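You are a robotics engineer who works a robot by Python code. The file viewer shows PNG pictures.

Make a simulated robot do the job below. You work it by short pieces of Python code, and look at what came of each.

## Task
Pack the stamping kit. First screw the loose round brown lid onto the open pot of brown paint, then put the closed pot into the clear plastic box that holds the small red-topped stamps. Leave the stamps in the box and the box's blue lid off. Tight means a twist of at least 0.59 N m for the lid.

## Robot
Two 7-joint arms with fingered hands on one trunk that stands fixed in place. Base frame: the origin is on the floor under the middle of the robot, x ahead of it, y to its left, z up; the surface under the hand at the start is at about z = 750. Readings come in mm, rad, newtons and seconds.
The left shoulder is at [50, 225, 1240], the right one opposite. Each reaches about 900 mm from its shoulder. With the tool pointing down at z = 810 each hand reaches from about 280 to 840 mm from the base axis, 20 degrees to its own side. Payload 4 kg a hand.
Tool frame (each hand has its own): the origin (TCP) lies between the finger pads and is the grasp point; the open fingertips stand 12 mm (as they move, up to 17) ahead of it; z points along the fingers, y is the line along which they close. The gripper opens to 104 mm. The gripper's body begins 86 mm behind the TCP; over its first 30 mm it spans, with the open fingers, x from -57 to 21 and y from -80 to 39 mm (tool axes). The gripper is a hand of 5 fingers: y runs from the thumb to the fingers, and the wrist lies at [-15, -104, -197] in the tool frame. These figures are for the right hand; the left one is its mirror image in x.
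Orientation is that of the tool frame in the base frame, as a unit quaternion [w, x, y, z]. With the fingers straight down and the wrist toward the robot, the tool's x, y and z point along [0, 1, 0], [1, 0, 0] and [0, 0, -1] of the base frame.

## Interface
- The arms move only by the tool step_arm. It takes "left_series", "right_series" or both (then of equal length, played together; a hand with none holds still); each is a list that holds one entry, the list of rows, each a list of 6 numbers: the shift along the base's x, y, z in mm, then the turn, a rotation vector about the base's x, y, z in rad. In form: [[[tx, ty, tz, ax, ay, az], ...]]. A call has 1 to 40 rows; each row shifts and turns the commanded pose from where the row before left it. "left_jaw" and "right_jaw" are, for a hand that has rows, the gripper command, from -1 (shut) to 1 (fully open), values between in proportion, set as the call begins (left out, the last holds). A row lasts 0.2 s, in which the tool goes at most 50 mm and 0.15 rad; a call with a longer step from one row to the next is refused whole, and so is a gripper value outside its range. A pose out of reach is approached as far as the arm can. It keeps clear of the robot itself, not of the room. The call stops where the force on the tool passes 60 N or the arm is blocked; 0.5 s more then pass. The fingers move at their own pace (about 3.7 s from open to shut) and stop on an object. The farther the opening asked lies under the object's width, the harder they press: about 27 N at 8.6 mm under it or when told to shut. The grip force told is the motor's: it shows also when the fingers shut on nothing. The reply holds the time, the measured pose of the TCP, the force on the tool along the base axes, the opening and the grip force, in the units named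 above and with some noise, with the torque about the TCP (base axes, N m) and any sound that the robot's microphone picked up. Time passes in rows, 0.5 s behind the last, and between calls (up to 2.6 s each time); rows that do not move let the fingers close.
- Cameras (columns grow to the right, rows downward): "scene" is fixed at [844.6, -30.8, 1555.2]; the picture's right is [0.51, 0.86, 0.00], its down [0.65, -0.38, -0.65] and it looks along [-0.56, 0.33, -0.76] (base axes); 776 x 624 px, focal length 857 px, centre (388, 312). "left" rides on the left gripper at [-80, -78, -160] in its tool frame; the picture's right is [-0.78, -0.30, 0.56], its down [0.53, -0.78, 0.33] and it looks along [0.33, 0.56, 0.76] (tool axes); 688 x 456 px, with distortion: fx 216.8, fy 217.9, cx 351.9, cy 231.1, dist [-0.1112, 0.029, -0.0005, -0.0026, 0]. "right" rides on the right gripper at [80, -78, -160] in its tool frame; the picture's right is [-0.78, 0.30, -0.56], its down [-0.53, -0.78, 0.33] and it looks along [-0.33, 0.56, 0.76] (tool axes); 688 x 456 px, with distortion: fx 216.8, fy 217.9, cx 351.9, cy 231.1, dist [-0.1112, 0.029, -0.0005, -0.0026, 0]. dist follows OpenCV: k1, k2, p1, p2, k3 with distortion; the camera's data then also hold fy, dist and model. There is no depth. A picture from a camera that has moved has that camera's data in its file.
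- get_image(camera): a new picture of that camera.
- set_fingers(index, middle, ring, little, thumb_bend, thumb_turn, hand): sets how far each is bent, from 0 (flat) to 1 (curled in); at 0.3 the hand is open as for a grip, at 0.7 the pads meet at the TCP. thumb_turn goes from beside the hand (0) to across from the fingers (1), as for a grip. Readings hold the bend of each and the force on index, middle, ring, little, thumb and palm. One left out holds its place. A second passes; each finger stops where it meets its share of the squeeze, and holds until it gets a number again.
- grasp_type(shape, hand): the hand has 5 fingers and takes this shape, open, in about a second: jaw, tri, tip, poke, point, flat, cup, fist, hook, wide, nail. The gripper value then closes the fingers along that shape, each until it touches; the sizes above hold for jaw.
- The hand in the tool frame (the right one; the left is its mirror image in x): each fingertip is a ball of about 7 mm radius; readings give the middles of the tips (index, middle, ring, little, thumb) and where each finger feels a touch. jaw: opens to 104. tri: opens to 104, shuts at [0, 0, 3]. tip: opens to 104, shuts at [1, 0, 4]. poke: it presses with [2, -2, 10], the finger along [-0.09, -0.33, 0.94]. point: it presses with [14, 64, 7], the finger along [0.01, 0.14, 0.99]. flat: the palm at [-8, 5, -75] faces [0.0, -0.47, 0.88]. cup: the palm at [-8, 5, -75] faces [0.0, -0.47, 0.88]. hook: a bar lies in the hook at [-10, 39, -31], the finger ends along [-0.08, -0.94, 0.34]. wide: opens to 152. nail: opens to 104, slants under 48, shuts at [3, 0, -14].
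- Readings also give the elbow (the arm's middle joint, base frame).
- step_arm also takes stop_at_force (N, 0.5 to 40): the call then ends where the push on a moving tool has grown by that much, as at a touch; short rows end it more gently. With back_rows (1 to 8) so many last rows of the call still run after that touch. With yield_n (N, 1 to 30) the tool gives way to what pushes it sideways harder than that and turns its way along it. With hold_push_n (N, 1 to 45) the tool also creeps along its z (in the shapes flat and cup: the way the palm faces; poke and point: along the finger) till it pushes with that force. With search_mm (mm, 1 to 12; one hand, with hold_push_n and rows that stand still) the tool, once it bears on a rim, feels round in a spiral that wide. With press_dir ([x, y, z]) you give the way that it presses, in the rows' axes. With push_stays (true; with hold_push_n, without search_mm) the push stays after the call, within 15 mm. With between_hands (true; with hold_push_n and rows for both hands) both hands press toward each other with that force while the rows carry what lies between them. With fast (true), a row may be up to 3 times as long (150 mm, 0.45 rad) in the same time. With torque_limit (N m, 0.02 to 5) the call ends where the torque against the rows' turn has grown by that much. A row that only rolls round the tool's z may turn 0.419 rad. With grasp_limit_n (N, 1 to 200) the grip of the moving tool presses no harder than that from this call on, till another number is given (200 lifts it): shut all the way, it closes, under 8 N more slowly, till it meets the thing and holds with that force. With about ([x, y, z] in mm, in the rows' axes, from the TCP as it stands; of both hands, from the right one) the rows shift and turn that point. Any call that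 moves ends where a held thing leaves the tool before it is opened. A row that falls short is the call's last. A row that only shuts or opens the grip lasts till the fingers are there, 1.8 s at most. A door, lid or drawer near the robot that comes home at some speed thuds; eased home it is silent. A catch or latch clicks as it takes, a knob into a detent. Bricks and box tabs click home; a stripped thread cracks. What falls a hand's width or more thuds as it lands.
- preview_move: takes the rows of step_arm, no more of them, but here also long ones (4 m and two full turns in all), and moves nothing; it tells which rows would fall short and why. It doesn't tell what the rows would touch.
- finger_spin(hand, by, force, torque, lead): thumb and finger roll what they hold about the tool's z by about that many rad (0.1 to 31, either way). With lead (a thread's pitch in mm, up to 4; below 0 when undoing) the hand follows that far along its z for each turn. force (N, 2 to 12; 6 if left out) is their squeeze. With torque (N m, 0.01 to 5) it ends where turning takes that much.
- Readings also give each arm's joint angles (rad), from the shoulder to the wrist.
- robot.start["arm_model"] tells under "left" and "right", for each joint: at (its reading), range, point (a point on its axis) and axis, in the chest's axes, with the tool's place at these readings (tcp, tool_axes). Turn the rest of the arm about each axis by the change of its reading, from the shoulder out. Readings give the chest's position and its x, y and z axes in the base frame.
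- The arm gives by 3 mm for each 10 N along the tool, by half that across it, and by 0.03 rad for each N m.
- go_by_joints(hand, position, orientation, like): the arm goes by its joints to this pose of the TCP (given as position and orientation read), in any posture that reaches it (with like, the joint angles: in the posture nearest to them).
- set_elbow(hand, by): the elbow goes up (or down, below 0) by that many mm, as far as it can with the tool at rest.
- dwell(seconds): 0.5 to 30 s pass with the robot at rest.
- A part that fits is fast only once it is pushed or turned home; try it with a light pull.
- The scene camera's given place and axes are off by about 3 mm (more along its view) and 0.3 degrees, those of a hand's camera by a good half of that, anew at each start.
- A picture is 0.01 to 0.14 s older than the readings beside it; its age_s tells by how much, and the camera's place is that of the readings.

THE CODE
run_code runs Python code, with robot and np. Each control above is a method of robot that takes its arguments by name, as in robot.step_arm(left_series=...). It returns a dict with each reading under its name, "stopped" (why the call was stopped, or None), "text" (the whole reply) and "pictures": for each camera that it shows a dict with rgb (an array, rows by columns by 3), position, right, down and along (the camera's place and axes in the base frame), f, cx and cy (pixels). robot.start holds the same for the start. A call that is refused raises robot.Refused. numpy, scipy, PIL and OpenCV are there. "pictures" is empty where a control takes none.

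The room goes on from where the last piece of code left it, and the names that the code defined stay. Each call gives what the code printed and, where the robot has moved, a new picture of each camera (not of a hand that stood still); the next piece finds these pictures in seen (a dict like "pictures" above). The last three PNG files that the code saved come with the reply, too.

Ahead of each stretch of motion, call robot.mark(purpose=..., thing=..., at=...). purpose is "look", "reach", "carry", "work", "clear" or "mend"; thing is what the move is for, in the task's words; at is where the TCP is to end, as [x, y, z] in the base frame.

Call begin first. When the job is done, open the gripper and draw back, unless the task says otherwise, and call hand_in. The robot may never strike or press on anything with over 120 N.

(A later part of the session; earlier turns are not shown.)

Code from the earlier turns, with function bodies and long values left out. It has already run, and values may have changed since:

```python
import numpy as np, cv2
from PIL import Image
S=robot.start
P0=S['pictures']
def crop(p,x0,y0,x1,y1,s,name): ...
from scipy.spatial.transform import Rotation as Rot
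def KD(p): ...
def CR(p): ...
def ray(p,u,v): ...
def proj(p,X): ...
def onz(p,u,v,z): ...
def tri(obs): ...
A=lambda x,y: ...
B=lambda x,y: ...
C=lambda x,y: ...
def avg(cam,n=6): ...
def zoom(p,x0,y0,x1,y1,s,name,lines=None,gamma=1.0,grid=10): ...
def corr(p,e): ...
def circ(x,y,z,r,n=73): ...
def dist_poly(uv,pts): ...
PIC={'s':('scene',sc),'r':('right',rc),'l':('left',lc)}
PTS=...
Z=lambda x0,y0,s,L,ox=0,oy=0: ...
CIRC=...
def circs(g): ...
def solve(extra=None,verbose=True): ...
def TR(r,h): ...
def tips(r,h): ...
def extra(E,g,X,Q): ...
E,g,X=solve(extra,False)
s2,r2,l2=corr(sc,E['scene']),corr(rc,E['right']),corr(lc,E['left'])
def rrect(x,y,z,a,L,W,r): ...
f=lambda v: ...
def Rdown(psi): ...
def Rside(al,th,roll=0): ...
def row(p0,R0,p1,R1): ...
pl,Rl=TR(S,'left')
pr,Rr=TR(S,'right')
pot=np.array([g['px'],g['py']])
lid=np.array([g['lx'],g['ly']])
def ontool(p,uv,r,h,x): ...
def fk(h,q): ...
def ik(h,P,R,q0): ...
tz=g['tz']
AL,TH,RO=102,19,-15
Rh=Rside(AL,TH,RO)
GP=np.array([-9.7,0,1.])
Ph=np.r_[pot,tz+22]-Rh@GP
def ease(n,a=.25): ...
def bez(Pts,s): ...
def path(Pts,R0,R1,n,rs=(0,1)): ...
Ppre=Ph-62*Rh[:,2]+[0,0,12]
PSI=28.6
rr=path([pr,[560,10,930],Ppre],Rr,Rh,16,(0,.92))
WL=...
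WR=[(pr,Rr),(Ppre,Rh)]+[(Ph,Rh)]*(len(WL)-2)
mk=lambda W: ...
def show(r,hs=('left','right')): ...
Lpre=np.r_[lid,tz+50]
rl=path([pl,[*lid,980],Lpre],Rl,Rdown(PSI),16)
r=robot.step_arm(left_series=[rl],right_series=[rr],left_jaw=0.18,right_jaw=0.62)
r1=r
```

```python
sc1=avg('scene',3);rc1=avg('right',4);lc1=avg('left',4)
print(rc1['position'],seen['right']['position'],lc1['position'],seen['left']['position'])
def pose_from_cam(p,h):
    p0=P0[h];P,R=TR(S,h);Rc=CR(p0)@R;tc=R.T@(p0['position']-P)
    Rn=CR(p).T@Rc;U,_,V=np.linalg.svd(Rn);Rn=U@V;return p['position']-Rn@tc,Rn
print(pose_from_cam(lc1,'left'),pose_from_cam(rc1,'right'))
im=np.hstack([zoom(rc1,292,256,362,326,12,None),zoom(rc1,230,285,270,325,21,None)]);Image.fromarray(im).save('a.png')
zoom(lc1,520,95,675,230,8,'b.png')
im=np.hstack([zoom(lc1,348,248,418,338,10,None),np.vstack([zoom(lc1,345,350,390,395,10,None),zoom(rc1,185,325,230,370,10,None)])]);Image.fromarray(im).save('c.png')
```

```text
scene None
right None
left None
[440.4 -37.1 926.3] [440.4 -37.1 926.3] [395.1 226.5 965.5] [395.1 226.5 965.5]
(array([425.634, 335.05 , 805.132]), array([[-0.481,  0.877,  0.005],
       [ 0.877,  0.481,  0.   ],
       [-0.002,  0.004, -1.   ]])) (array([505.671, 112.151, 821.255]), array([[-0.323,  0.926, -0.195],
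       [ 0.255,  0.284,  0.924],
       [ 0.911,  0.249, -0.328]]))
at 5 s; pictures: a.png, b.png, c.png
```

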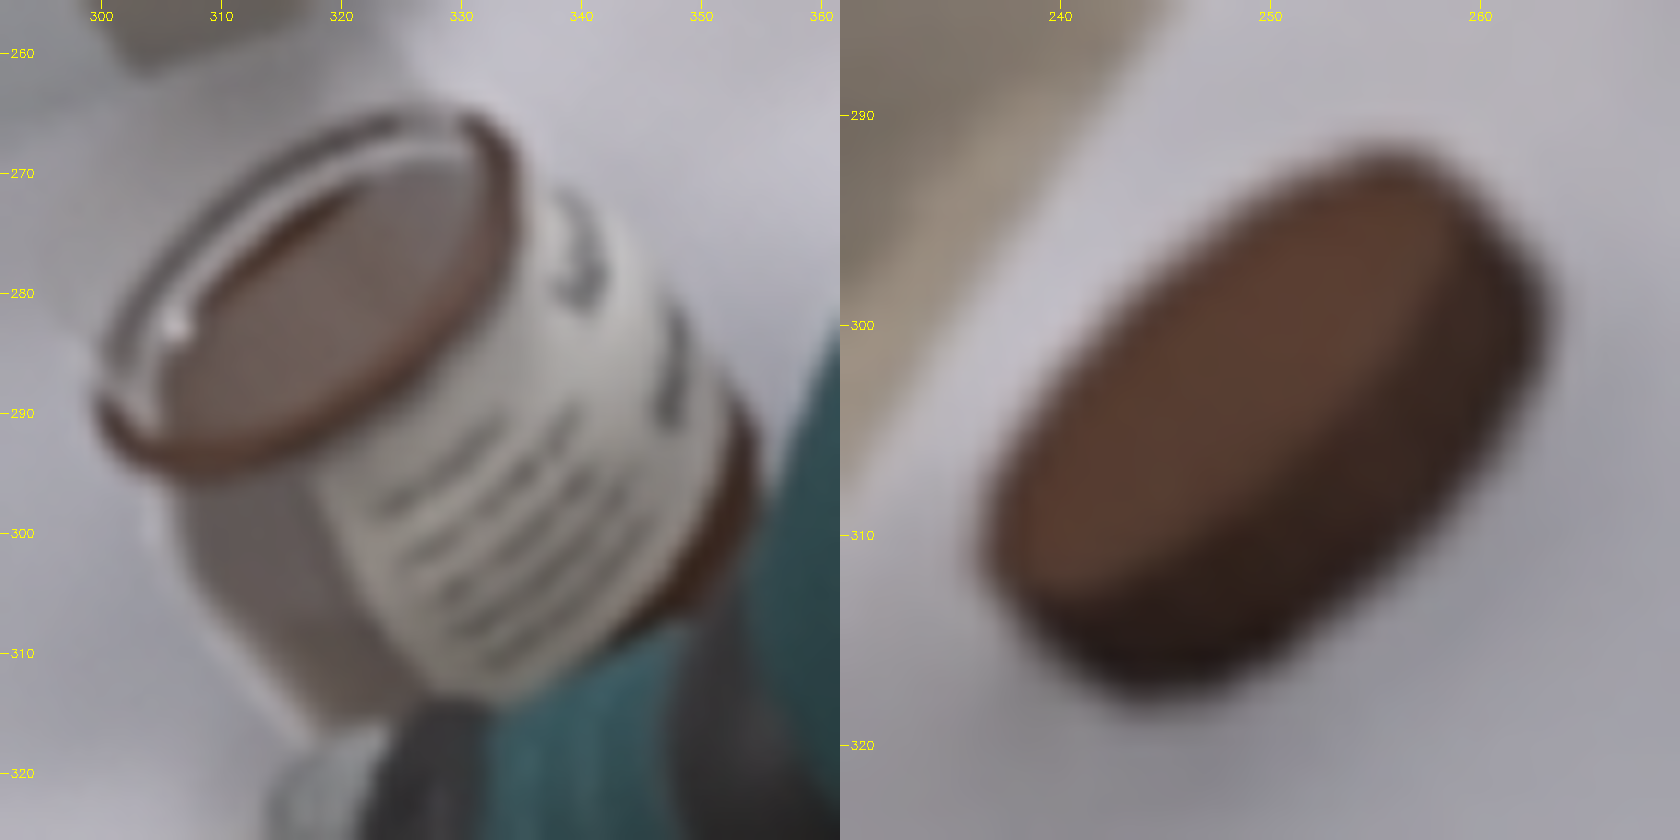

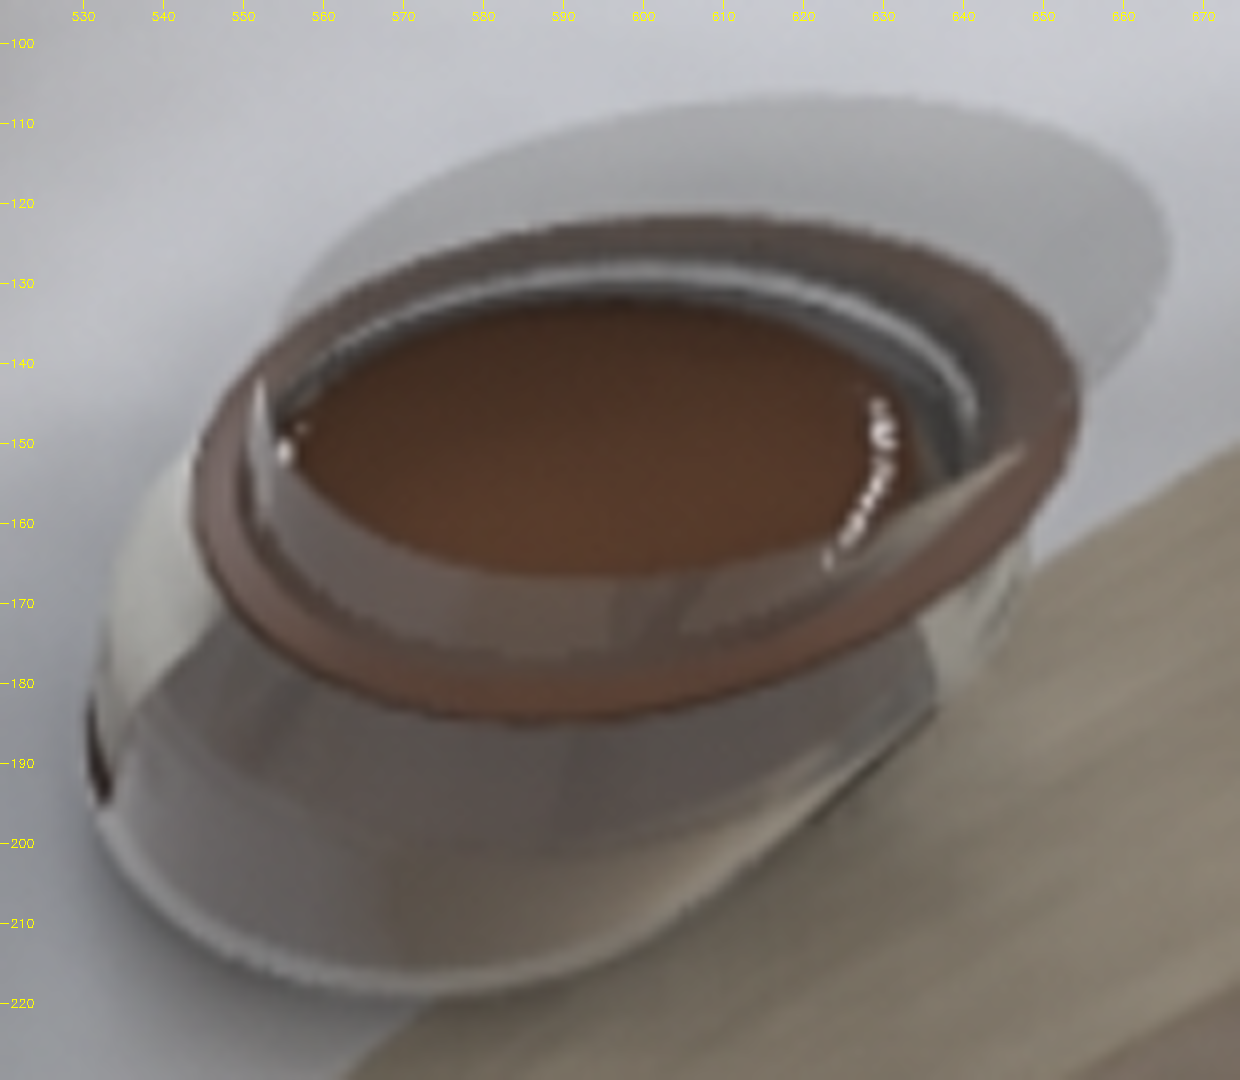

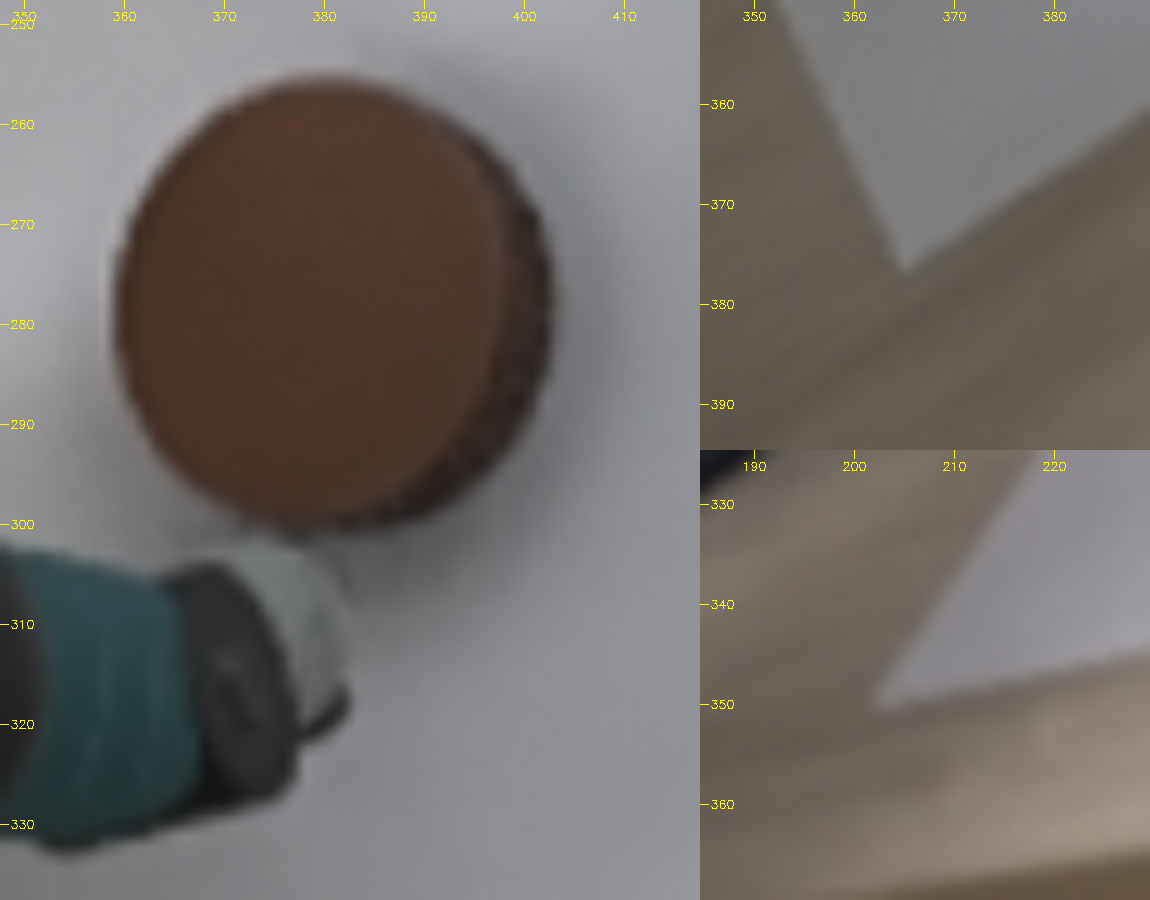

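```python
PIC['r1']=('right',rc1);PIC['l1']=('left',lc1)
PTS['pc1'].update(l1=(364.7,377.0),r1=(201.3,350.5))
CIRC+=[('lidtop','l1',Z(348,248,10,[(325,72),(235,97),(160,170),(113,300),(135,415),(200,497),(420,98)])),
('lidbot','l1',Z(348,248,10,[(520,185),(555,295),(530,415),(460,502),(380,533)])),
('lidtop','r1',Z(230,285,21,[(1385,143),(1290,172),(1170,255),(1050,380),(985,490),(975,550)],840,0)),
('lidbot','r1',Z(230,285,21,[(1555,320),(1505,450),(1400,580),(1270,678),(1160,712)],840,0)),
('paint','l1',Z(520,95,8,[(700,213),(500,238),(330,305),(225,400),(191,500),(235,615),(370,700),(550,726),(750,692),(930,610),(1050,495),(1083,400),(1020,290),(880,230)])),
('rim','l1',Z(520,95,8,[(310,275),(420,190),(600,120),(820,93),(1020,115),(1140,180),(1173,255),(1150,330),(330,515),(440,563),(580,578),(740,562)])),
('potbot','l1',Z(520,95,8,[(110,840),(180,925),(290,978),(420,997),(560,975),(650,932)])),
('paint','r1',Z(292,256,12,[(92,410),(125,470),(200,487),(320,450),(440,360),(510,260),(522,180),(480,112),(400,105),(280,150),(170,245),(105,345)])),
]
E,g,X=solve(extra)
s2,r2,l2=corr(sc1,E['scene']),corr(rc1,E['right']),corr(lc1,E['left'])
Pl,Rl1=pose_from_cam(lc1,'left');Pr,Rr1=pose_from_cam(rc1,'right')
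tl=Pl+np.array(r1['left_fingertips'])@Rl1.T;tr_=Pr+np.array(r1['right_fingertips'])@Rr1.T
def ball(p,c,rad=7):
    d=c-p['position'];d/=np.linalg.norm(d);a=np.cross(d,[0.1,0.2,1]);a/=np.linalg.norm(a);b=np.cross(d,a);t=np.linspace(0,6.2832,40)
    return c+rad*(np.cos(t)[:,None]*a+np.sin(t)[:,None]*b)
G=[(circ(*c),(0,255,0)) for c in circs(g).values()]
TB=lambda p,T:[(ball(p,t),(255,0,0)) for t in T]
im=np.hstack([zoom(s2,430,320,560,430,6,None,G+TB(s2,tl)),zoom(s2,280,470,430,580,6,None,G+TB(s2,tr_))]);Image.fromarray(im).save('a.png')
zoom(r2,190,190,410,350,6,'b.png',G+TB(r2,tl)+TB(r2,tr_))
zoom(l2,300,190,420,340,7,'c.png',G+TB(l2,tl))
```

```text
prior [-0.6  0.1 -0.1 -1.8 -0.7 -1.1  0.7 -0.5 -0.  -0.6  0.3  0.5 -0.3  1.7  1.1  0.4 -1.  -1.5]
st2_far_frees [-0.3  0. ]
st2_far_freer [ 0.5 -0.7]
st2_far_freel [-0.1  0.5]
st2_far_ends [-0.1 -0.1]
st2_far_endr [ 0.7 -0.6]
st2_far_endl [0.2 0.7]
st1_in_ends [ 0.1 -0.2]
st1_in_endr [0.3 0.4]
st1_in_endl [-0.1 -0. ]
st1_in_frees [0.1 0.2]
st1_in_freer [-0.2 -0.2]
st1_in_freel [0.3 0.1]
mushs [ 0.3 -0.7]
mushr [0.1 0.7]
mushl [ 0.2 -0. ]
pc1s [-0.2  0.3]
pc1l [ 0.  -0.8]
pc1l1 [-0.3  0.2]
pc1r1 [-0.5 -0. ]
pc2r [ 0.  -0.6]
pc2l [0.7 0. ]
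tts [-0.1  0. ]
ttl [-0.1 -0. ]
lidtops [ 0.3  0.2 -0.4 -0.1 -0.   0.2  0.6  0.2 -0.2 -0.3  0.4  0.2]
lidbots [-0.2 -0.2 -0.2 -0.5 -0.5 -0.2]
lidtopr [-0.6 -0.3 -0.   0.   0.  -0.4  1.5  0.1 -0.5]
lidbotr [-0.2 -0.4 -0.4 -0.3 -0.3]
lidtopl [ 0.3  0.4 -0.3  0.2 -0.1  0.4  1.1]
lidbotl [-0.1  0.3  0.2  0.1]
paints [-0.1 -0.3 -0.6 -0.2 -0.  -0.4 -0.2 -0.3 -0.2 -0.1  0.1  0.1]
labbots [ 0.3  0.   0.1  0.   0.  -0.3 -0.1]
potbots [ 1.8  0.1 -0.9 -0.4  1.6]
rims [ 0.3 -0.1  0.  -0.1 -0.3]
paintl [-0.6  0.1  0.2  0.2  0.4  1.   0.6  0.1  0.4  0.5 -0.2]
paintr [ 0.2  0.3 -0.9  0.7 -0.  -0.9 -0.4  0.2]
potbotl [0.2 1.3 1.3 0.9]
lidtopl1 [ 0.5  0.2 -0.4 -0.1 -0.2  0.5  0.7]
lidbotl1 [-0.5 -0.6 -0.4  0.4  0.3]
lidtopr1 [ 0.3  0.6  0.5  0.3  0.1 -0.3]
lidbotr1 [-0.3  0.1  0.5  0.6  0.1]
paintl1 [ 0.6  0.  -0.5 -0.8 -0.5  0.2  0.5  0.7  0.3  0.  -1.2 -1.1  0.4  1.1]
riml1 [-1.1 -1.   0.1  0.4  0.4 -0.3  0.   0.6  0.7 -0.  -0.6 -0.2]
potbotl1 [-0.1 -0.1 -0.5 -0.2 -0.5 -1.4]
paintr1 [ 0.2  0.2  0.8  1.2  1.1  0.6 -0.5  0.4  1.   1.3  0.6  0.3]
tz [-0.2 -0.1  0.2 -0.2]
extra [ 0.3 -0.3 -0.1  0.2  0.  -0.4]
{'lx': (424.4, 1.0), 'ly': (334.5, 0.7), 'lz': (766.3, 0.9), 'lr': (22.8, 0.1), 'tz': (753.4, 0.9), 'px': (497.3, 1.0), 'py': (168.2, 0.7), 'paintz': (802.1, 0.8), 'paintr': (23.1, 0.1), 'labz': (771.2, 2.4), 'pr': (28.3, 0.8), 'botr': (26.1, 0.3), 'rimz': (816.4, 0.8), 'rimr': (20.1, 0.1)}
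{'st2_far_free': array([587.212, 357.77 , 779.33 ]), 'st2_far_end': array([605.682, 334.728, 778.257]), 'st1_in_end': array([578.363, 313.766, 776.529]), 'st1_in_free': array([560.404, 336.367, 778.982]), 'mush': array([547.414, 609.732, 779.075]), 'pc1': array([326.498, 345.805, 753.39 ]), 'pc2': array([653.08 , 613.688, 753.416]), 'tt': array([323.352, 536.324, 822.576])}
at 5 s; pictures: a.png, b.png, c.png
```

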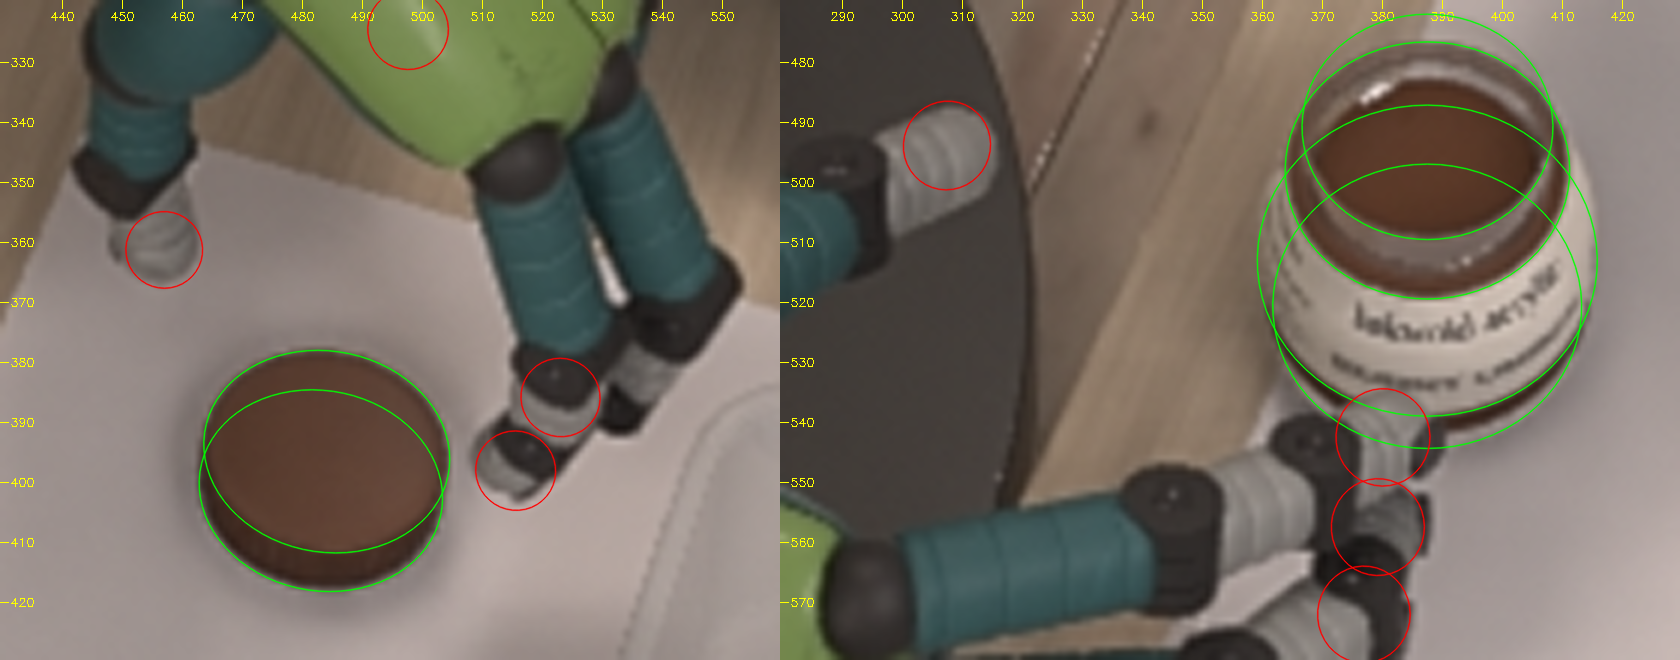

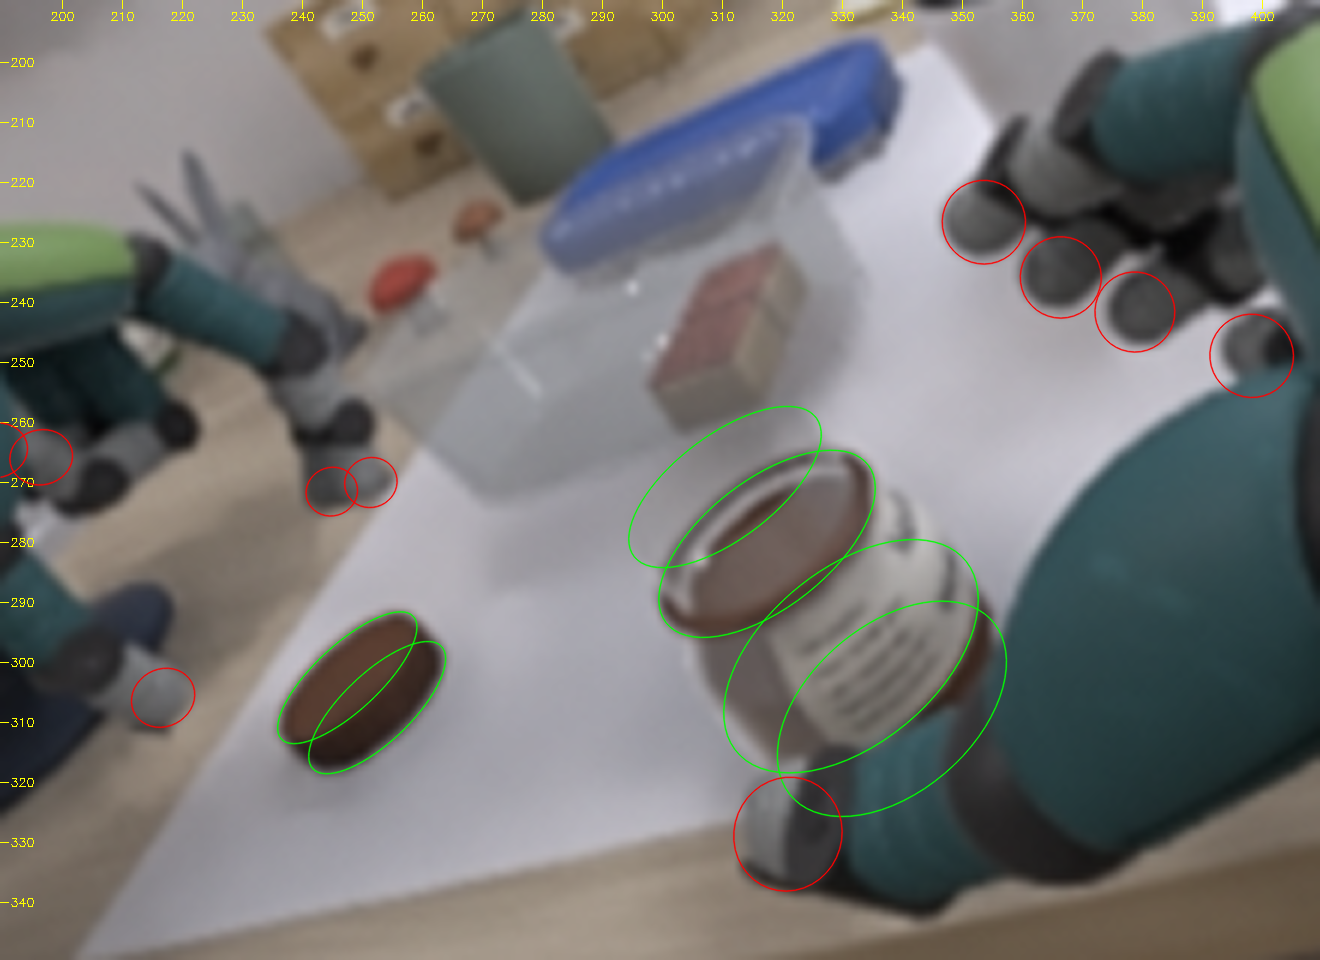

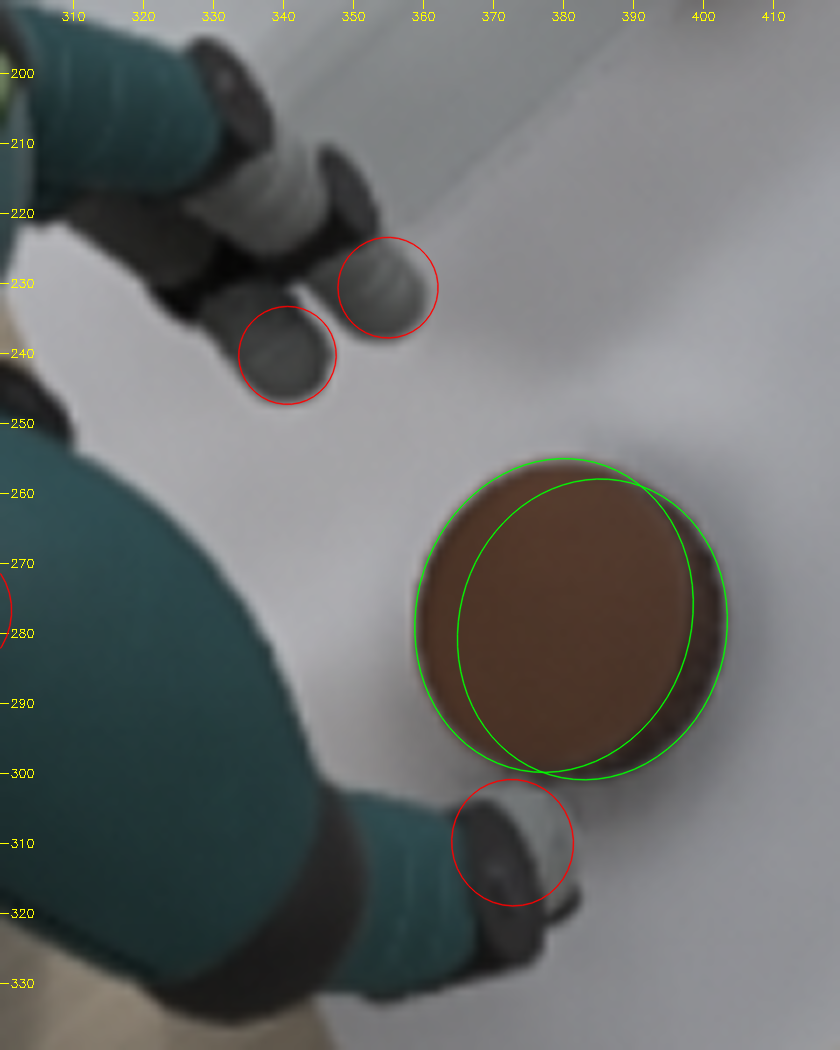

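```python
tz=g['tz'];pot=np.array([g['px'],g['py']]);lid=np.array([g['lx'],g['ly']])
GP=np.array([-9,0,1.]);Ph=np.r_[pot,tz+24]-Rh@GP
Lg=np.r_[lid,tz+12.0]-1.2*Rdown(PSI)[:,1]
l0=(Pl+Lpre)/2;l0[2]=Pl[2]+.3;r0=(Pr+Ppre)/2
rl=path([l0,Lg],Rdown(PSI),Rdown(PSI),7)+[[0]*6]
rr=path([r0,Ph-25*Rh[:,2],Ph],Rh,Rh,7)+[[0]*6]
pv=robot.preview_move(left_series=[rl],right_series=[rr]);print(pv['text'],Lg,Ph)
if 'every row is in reach' in pv['text']:
    robot.mark(purpose='reach',thing='brown lid (left hand) and pot of brown paint (right hand)',at=Lg.tolist())
    r=robot.step_arm(left_series=[rl],right_series=[rr]);show(r);r2_=r
```

```text
every row is in reach
left fingertips at the last pose, as now bent (base frame): [[460.0, 344.0, 761.0], [452.0, 359.0, 761.0], [405.0, 352.0, 820.0], [398.0, 361.0, 827.0], [389.0, 315.0, 762.0]]
right fingertips at the last pose, as now bent (base frame): [[538.0, 189.0, 801.0], [543.0, 185.0, 786.0], [550.0, 177.0, 773.0], [554.0, 159.0, 763.0], [448.0, 159.0, 772.0]] [423.373 333.971 765.44 ] [494.663 169.54  785.985]
stopped None
t: 6.9
left_position: [424.2, 334.6, 764.1]
left_orientation: [0.001, 0.51, 0.86, 0.0]
left_contact_force: [0.3, 1.4, 0.2]
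left_wrist_torque: [0.01, 0.0, -0.01]
left_width: 60.8
left_gripper_force: 0.2
left_shape: tri
left_bend: [0.47, 0.46, 0.95, 0.96, 0.47, 1.0]
left_finger forces: [0.1, 0.0, 0.0, 0.0, 0.1, 0.1]
left_fingertips: [[-9.3, 37.7, 4.5], [9.0, 37.7, 4.2], [24.8, -6.9, -54.9], [36.7, -8.6, -61.6], [0.3, -38.2, 2.6]]
left_joint angles: [-0.044, 0.869, -0.501, 2.014, 0.091, -1.255, 1.285]
left_elbow: [57.6, 486.0, 1003.8]
right_position: [494.5, 169.3, 784.2]
right_orientation: [-0.398, 0.425, 0.696, 0.421]
right_contact_force: [0.0, -0.3, -0.7]
right_wrist_torque: [0.01, -0.02, 0.03]
right_width: 84.1
right_gripper_force: 0.0
right_shape: jaw
right_bend: [0.37, 0.38, 0.37, 0.41, 0.38, 0.98]
right_finger forces: [0.0, 0.0, 0.0, 0.1, 0.1, 0.0]
right_fingertips: [[5.7, 49.3, 3.5], [-11.7, 49.3, 3.8], [-26.4, 50.3, 1.0], [-41.4, 45.1, -14.4], [1.0, -50.3, 3.5]]
right_joint angles: [0.307, -0.023, -0.606, 1.044, 1.901, -0.614, -0.693]
right_elbow: [173.5, -206.1, 914.6]
left joints allow a turn about the tool's z of: [1.047, -1.745]
right joints allow a turn about the tool's z of: [0.175, -0.698]
at 7 s; pictures: scene, right, left
```

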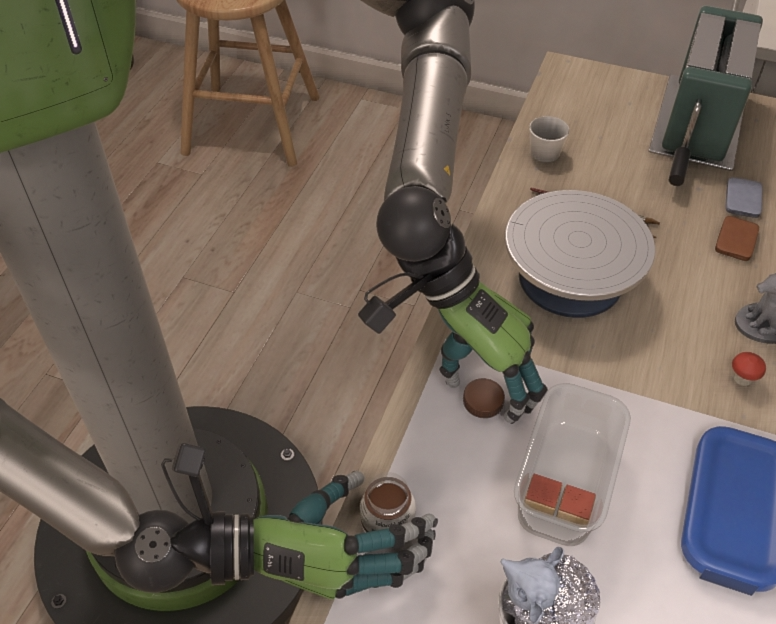

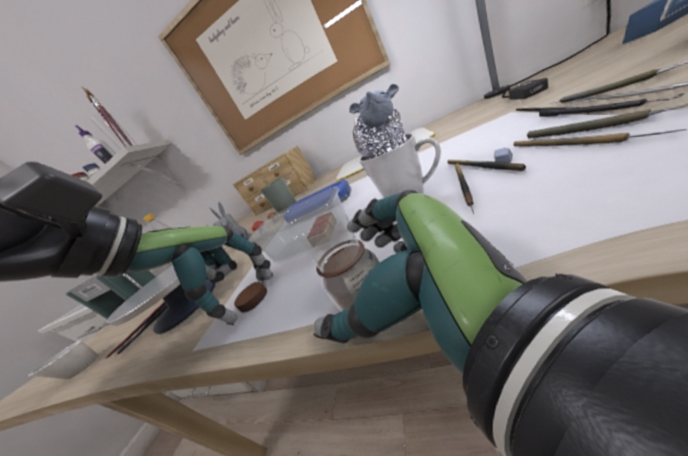

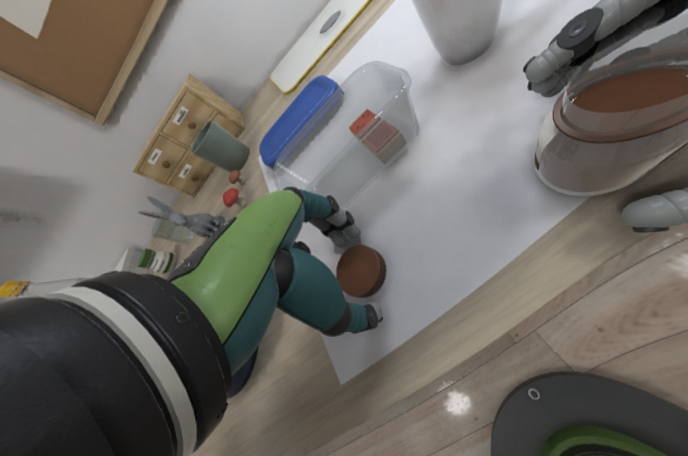

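```python
def cams(n=3):
    a,b,c=avg('scene',n),avg('right',n),avg('left',n)
    return a,b,c,corr(a,E['scene']),corr(b,E['right']),corr(c,E['left'])
sc2,rc2,lc2,s2,r2,l2=cams()
Pl,Rl1=pose_from_cam(lc2,'left');Pr,Rr1=pose_from_cam(rc2,'right');print(Pl,Pr)
tl=Pl+np.array(r['left_fingertips'])@Rl1.T;tr_=Pr+np.array(r['right_fingertips'])@Rr1.T
def pol(T,c): return [(round(float(np.linalg.norm(t[:2]-c)),1),round(float(np.degrees(np.arctan2(*(t[:2]-c)[::-1]))),1),round(float(t[2]-tz),1)) for t in T]
print(pol(tl,lid));print(pol(tr_,pot))
im=np.hstack([zoom(s2,430,330,560,440,6,None,G+TB(s2,tl)),zoom(s2,300,460,450,570,6,None,G+TB(s2,tr_))]);Image.fromarray(im).save('a.png')
zoom(r2,190,190,410,350,6,'b.png',G+TB(r2,tl)+TB(r2,tr_))
```

```text
scene None
right None
left None
[424.958 333.436 764.89 ] [494.2   171.219 786.122]
[(39.1, 13.0, 7.1), (38.4, 40.3, 7.3), (24.8, 135.2, 66.2), (36.8, 132.5, 72.9), (38.3, -149.9, 8.8)]
[(45.6, 28.4, 48.9), (48.8, 20.9, 32.9), (53.0, 12.4, 20.6), (55.3, -8.5, 10.7), (51.4, -171.4, 20.1)]
at 7 s; pictures: a.png, b.png
```

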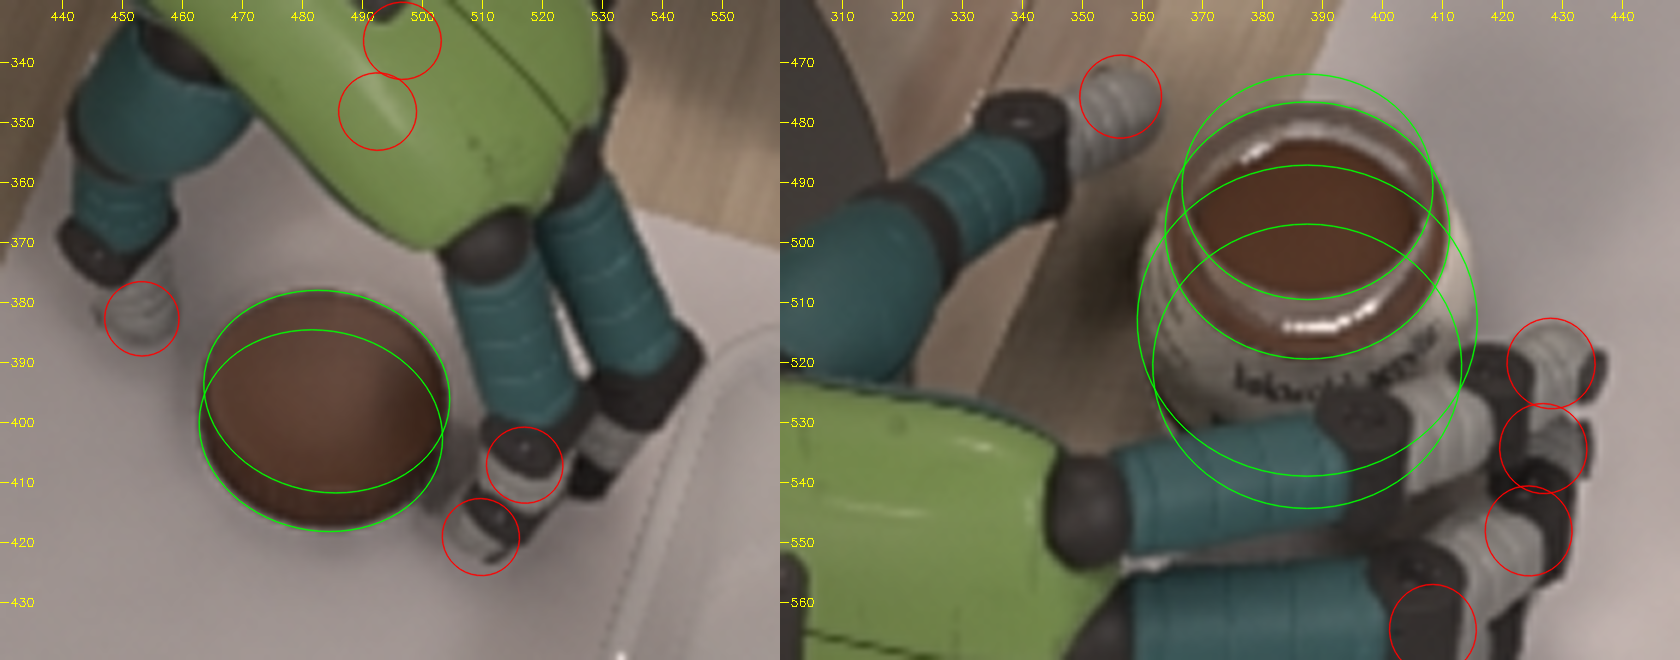

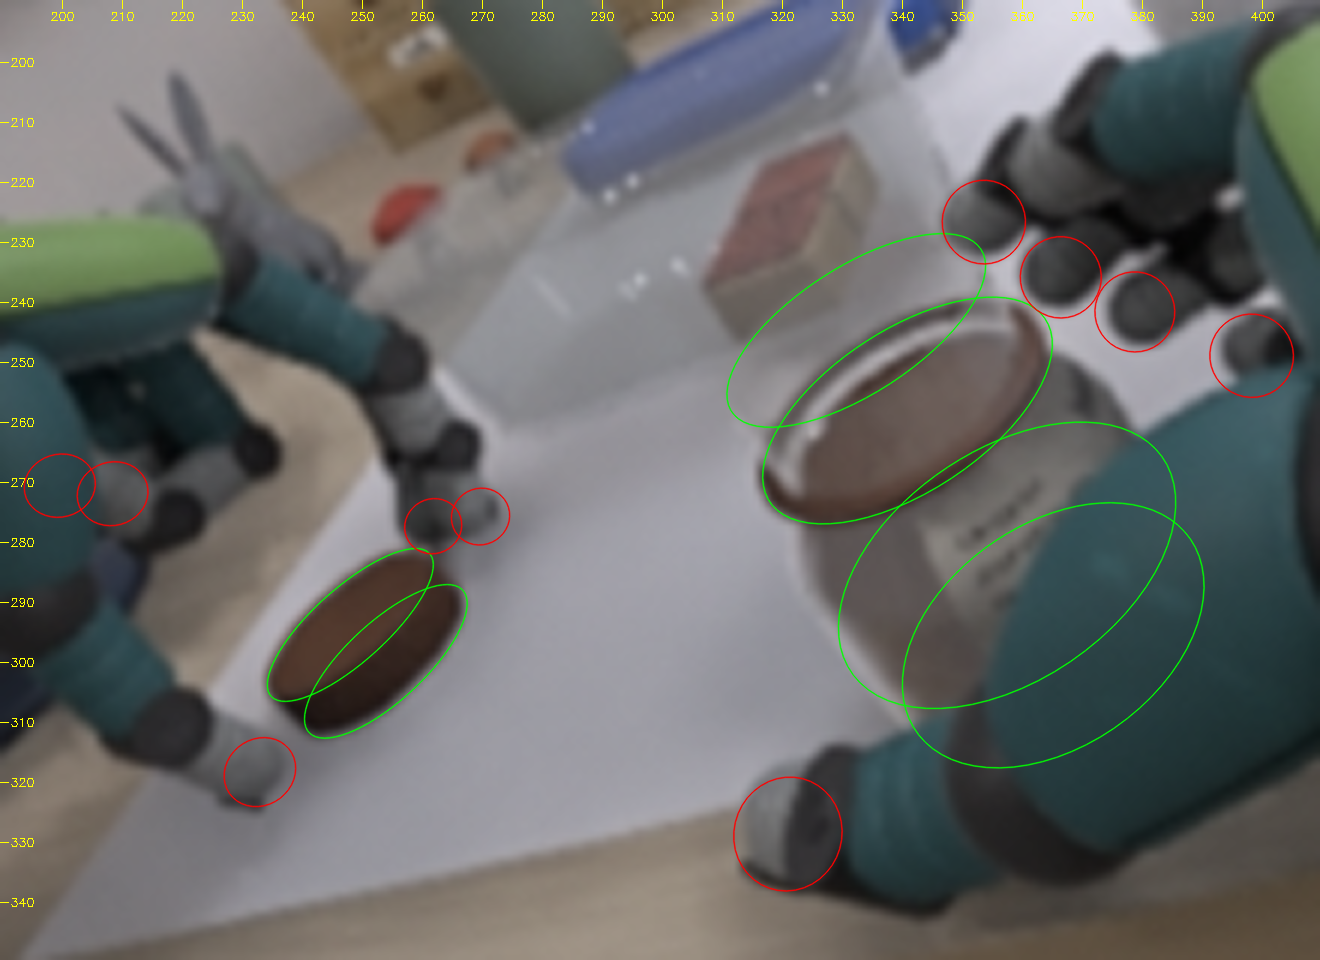

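```python
robot.mark(purpose='reach',thing='pot of brown paint',at=Ph.tolist())
r=robot.set_fingers(index=0.1,middle=0.7,ring=0.7,little=0.33,thumb_bend=0.7,hand='right');show(r,['right'])
robot.mark(purpose='reach',thing='loose round brown lid',at=Lg.tolist())
r=robot.step_arm(left_series=[[[-.6,.7,.3,0,0,0]]+[[0]*6]*4],left_jaw=-1,grasp_limit_n=14);show(r)
print(pol(tips(r,'left'),lid));print(pol(tips(r,'right'),pot))
```

```text
stopped None
t: 8.2
right_position: [494.1, 171.0, 784.0]
right_orientation: [-0.397, 0.425, 0.696, 0.421]
right_contact_force: [-1.3, 0.3, 0.5]
right_mean force: [0.05, 0.0, 0.32]
right_wrist_torque: [0.0, -0.05, 0.01]
right_width: 82.8
right_gripper_force: 20.6
right_shape: fingers
right_bend: [0.1, 0.41, 0.48, 0.34, 0.76, 0.96]
right_finger forces: [0.0, 10.7, 9.2, 0.1, 20.8, 0.0]
right_fingertips: [[9.1, 84.7, -13.3], [-16.7, 41.3, 9.3], [-32.5, 33.6, 3.9], [-44.8, 52.8, -17.4], [10.5, -10.8, 5.1]]
right_touch: [-, [-13.6, 37.9, 8.1], [-29.5, 30.6, 3.0], -, [6.9, -7.7, 2.9]]
right_joint angles: [0.307, -0.023, -0.604, 1.045, 1.899, -0.614, -0.693]
right_elbow: [173.5, -206.1, 914.6]
stopped None
t: 10.6
left_position: [422.5, 334.5, 764.3]
left_orientation: [0.001, 0.51, 0.86, 0.0]
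left_contact_force: [0.6, 0.7, 0.4]
left_mean force: [0.24, -0.23, 0.17]
left_wrist_torque: [0.0, 0.02, -0.03]
left_width: 37.0
left_gripper_force: 14.2
left_shape: tri
left_bend: [0.56, 0.56, 1.0, 1.0, 0.55, 1.0]
left_finger forces: [6.4, 6.9, 0.0, 0.0, 13.2, 0.0]
left_fingertips: [[-8.9, 25.0, 3.9], [8.5, 25.3, 3.5], [25.3, -6.7, -64.2], [36.8, -7.3, -70.2], [-0.7, -27.6, 3.3]]
left_touch: [[-8.6, 19.4, 3.0], [7.2, 21.2, 3.9], -, -, [-0.1, -23.1, 2.5]]
left_joint angles: [-0.045, 0.873, -0.499, 2.018, 0.091, -1.253, 1.286]
left_elbow: [57.9, 488.3, 1007.1]
right_position: [493.9, 170.9, 784.1]
right_orientation: [-0.397, 0.425, 0.696, 0.421]
right_contact_force: [-0.4, -0.7, 1.9]
right_mean force: [-0.88, 0.06, 2.33]
right_wrist_torque: [-0.02, -0.05, 0.03]
right_width: 83.1
right_gripper_force: 20.2
right_shape: fingers
right_bend: [0.1, 0.41, 0.48, 0.34, 0.76, 0.97]
right_finger forces: [0.0, 10.8, 8.7, 0.0, 20.6, 0.0]
right_fingertips: [[9.1, 84.7, -13.3], [-16.7, 41.3, 9.3], [-32.5, 33.6, 3.9], [-44.8, 52.8, -17.4], [10.1, -13.5, 5.1]]
right_touch: [-, [-14.5, 37.5, 8.1], [-29.8, 30.9, 4.1], -, [6.7, -8.0, 3.2]]
right_joint angles: [0.307, -0.023, -0.604, 1.047, 1.899, -0.614, -0.693]
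right_elbow: [169.5, -204.9, 909.8]
left joints allow a turn about the tool's z of: [1.047, -1.745]
[(24.6, 9.7, 7.0), (25.4, 50.3, 7.4), (27.6, 136.5, 75.0), (38.9, 132.2, 81.0), (29.3, -151.7, 7.5)]
[(76.5, 12.7, 64.4), (42.7, 26.0, 22.7), (38.2, 11.3, 8.1), (64.1, -8.9, 8.7), (21.1, 163.0, 34.8)]
at 11 s; pictures: scene, left
```

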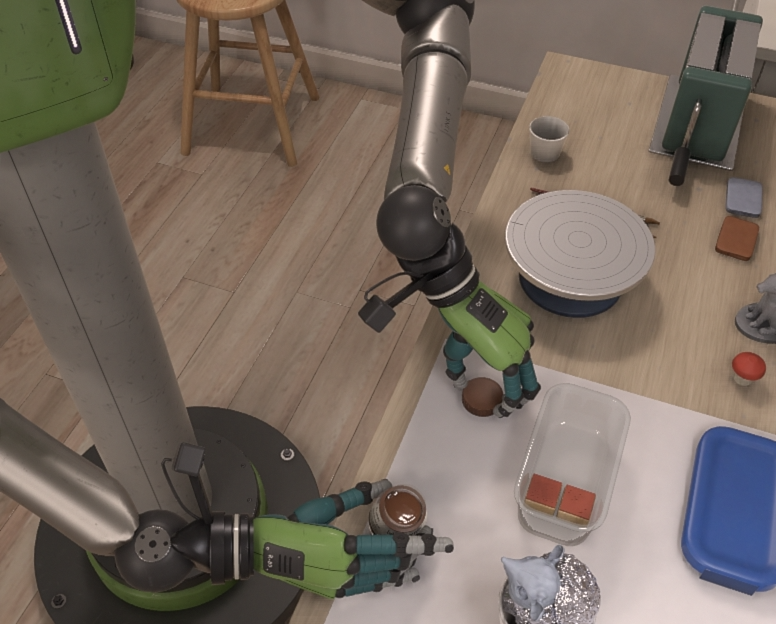

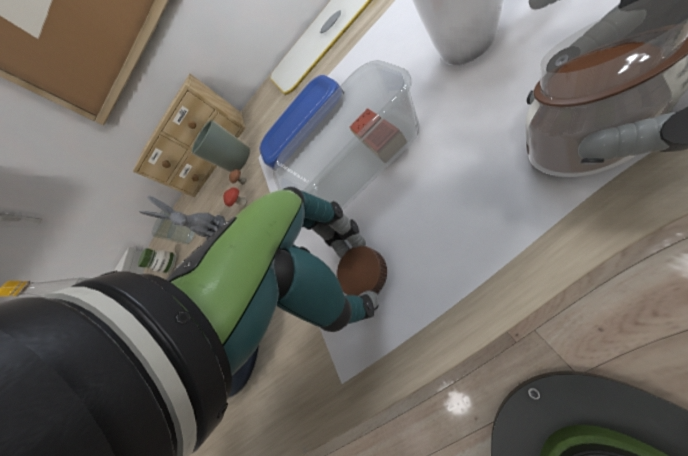

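```python
r3=r
sc3,rc3,lc3,s2,r2,l2=cams()
Pl,Rl1=pose_from_cam(lc3,'left');Pr,Rr1=pose_from_cam(rc3,'right');print(Pl,Pr)
tl=Pl+np.array(r['left_fingertips'])@Rl1.T;tr_=Pr+np.array(r['right_fingertips'])@Rr1.T
zoom(s2,340,465,460,595,8,'a.png',TB(s2,tr_))
zoom(r2,300,190,420,320,8,'b.png',TB(r2,tr_))
zoom(l2,510,0,688,200,6,'c.png',TB(l2,tr_))
```

```text
scene None
right None
left None
[423.538 334.475 764.728] [494.075 170.986 786.778]
at 14 s; pictures: a.png, b.png, c.png
```

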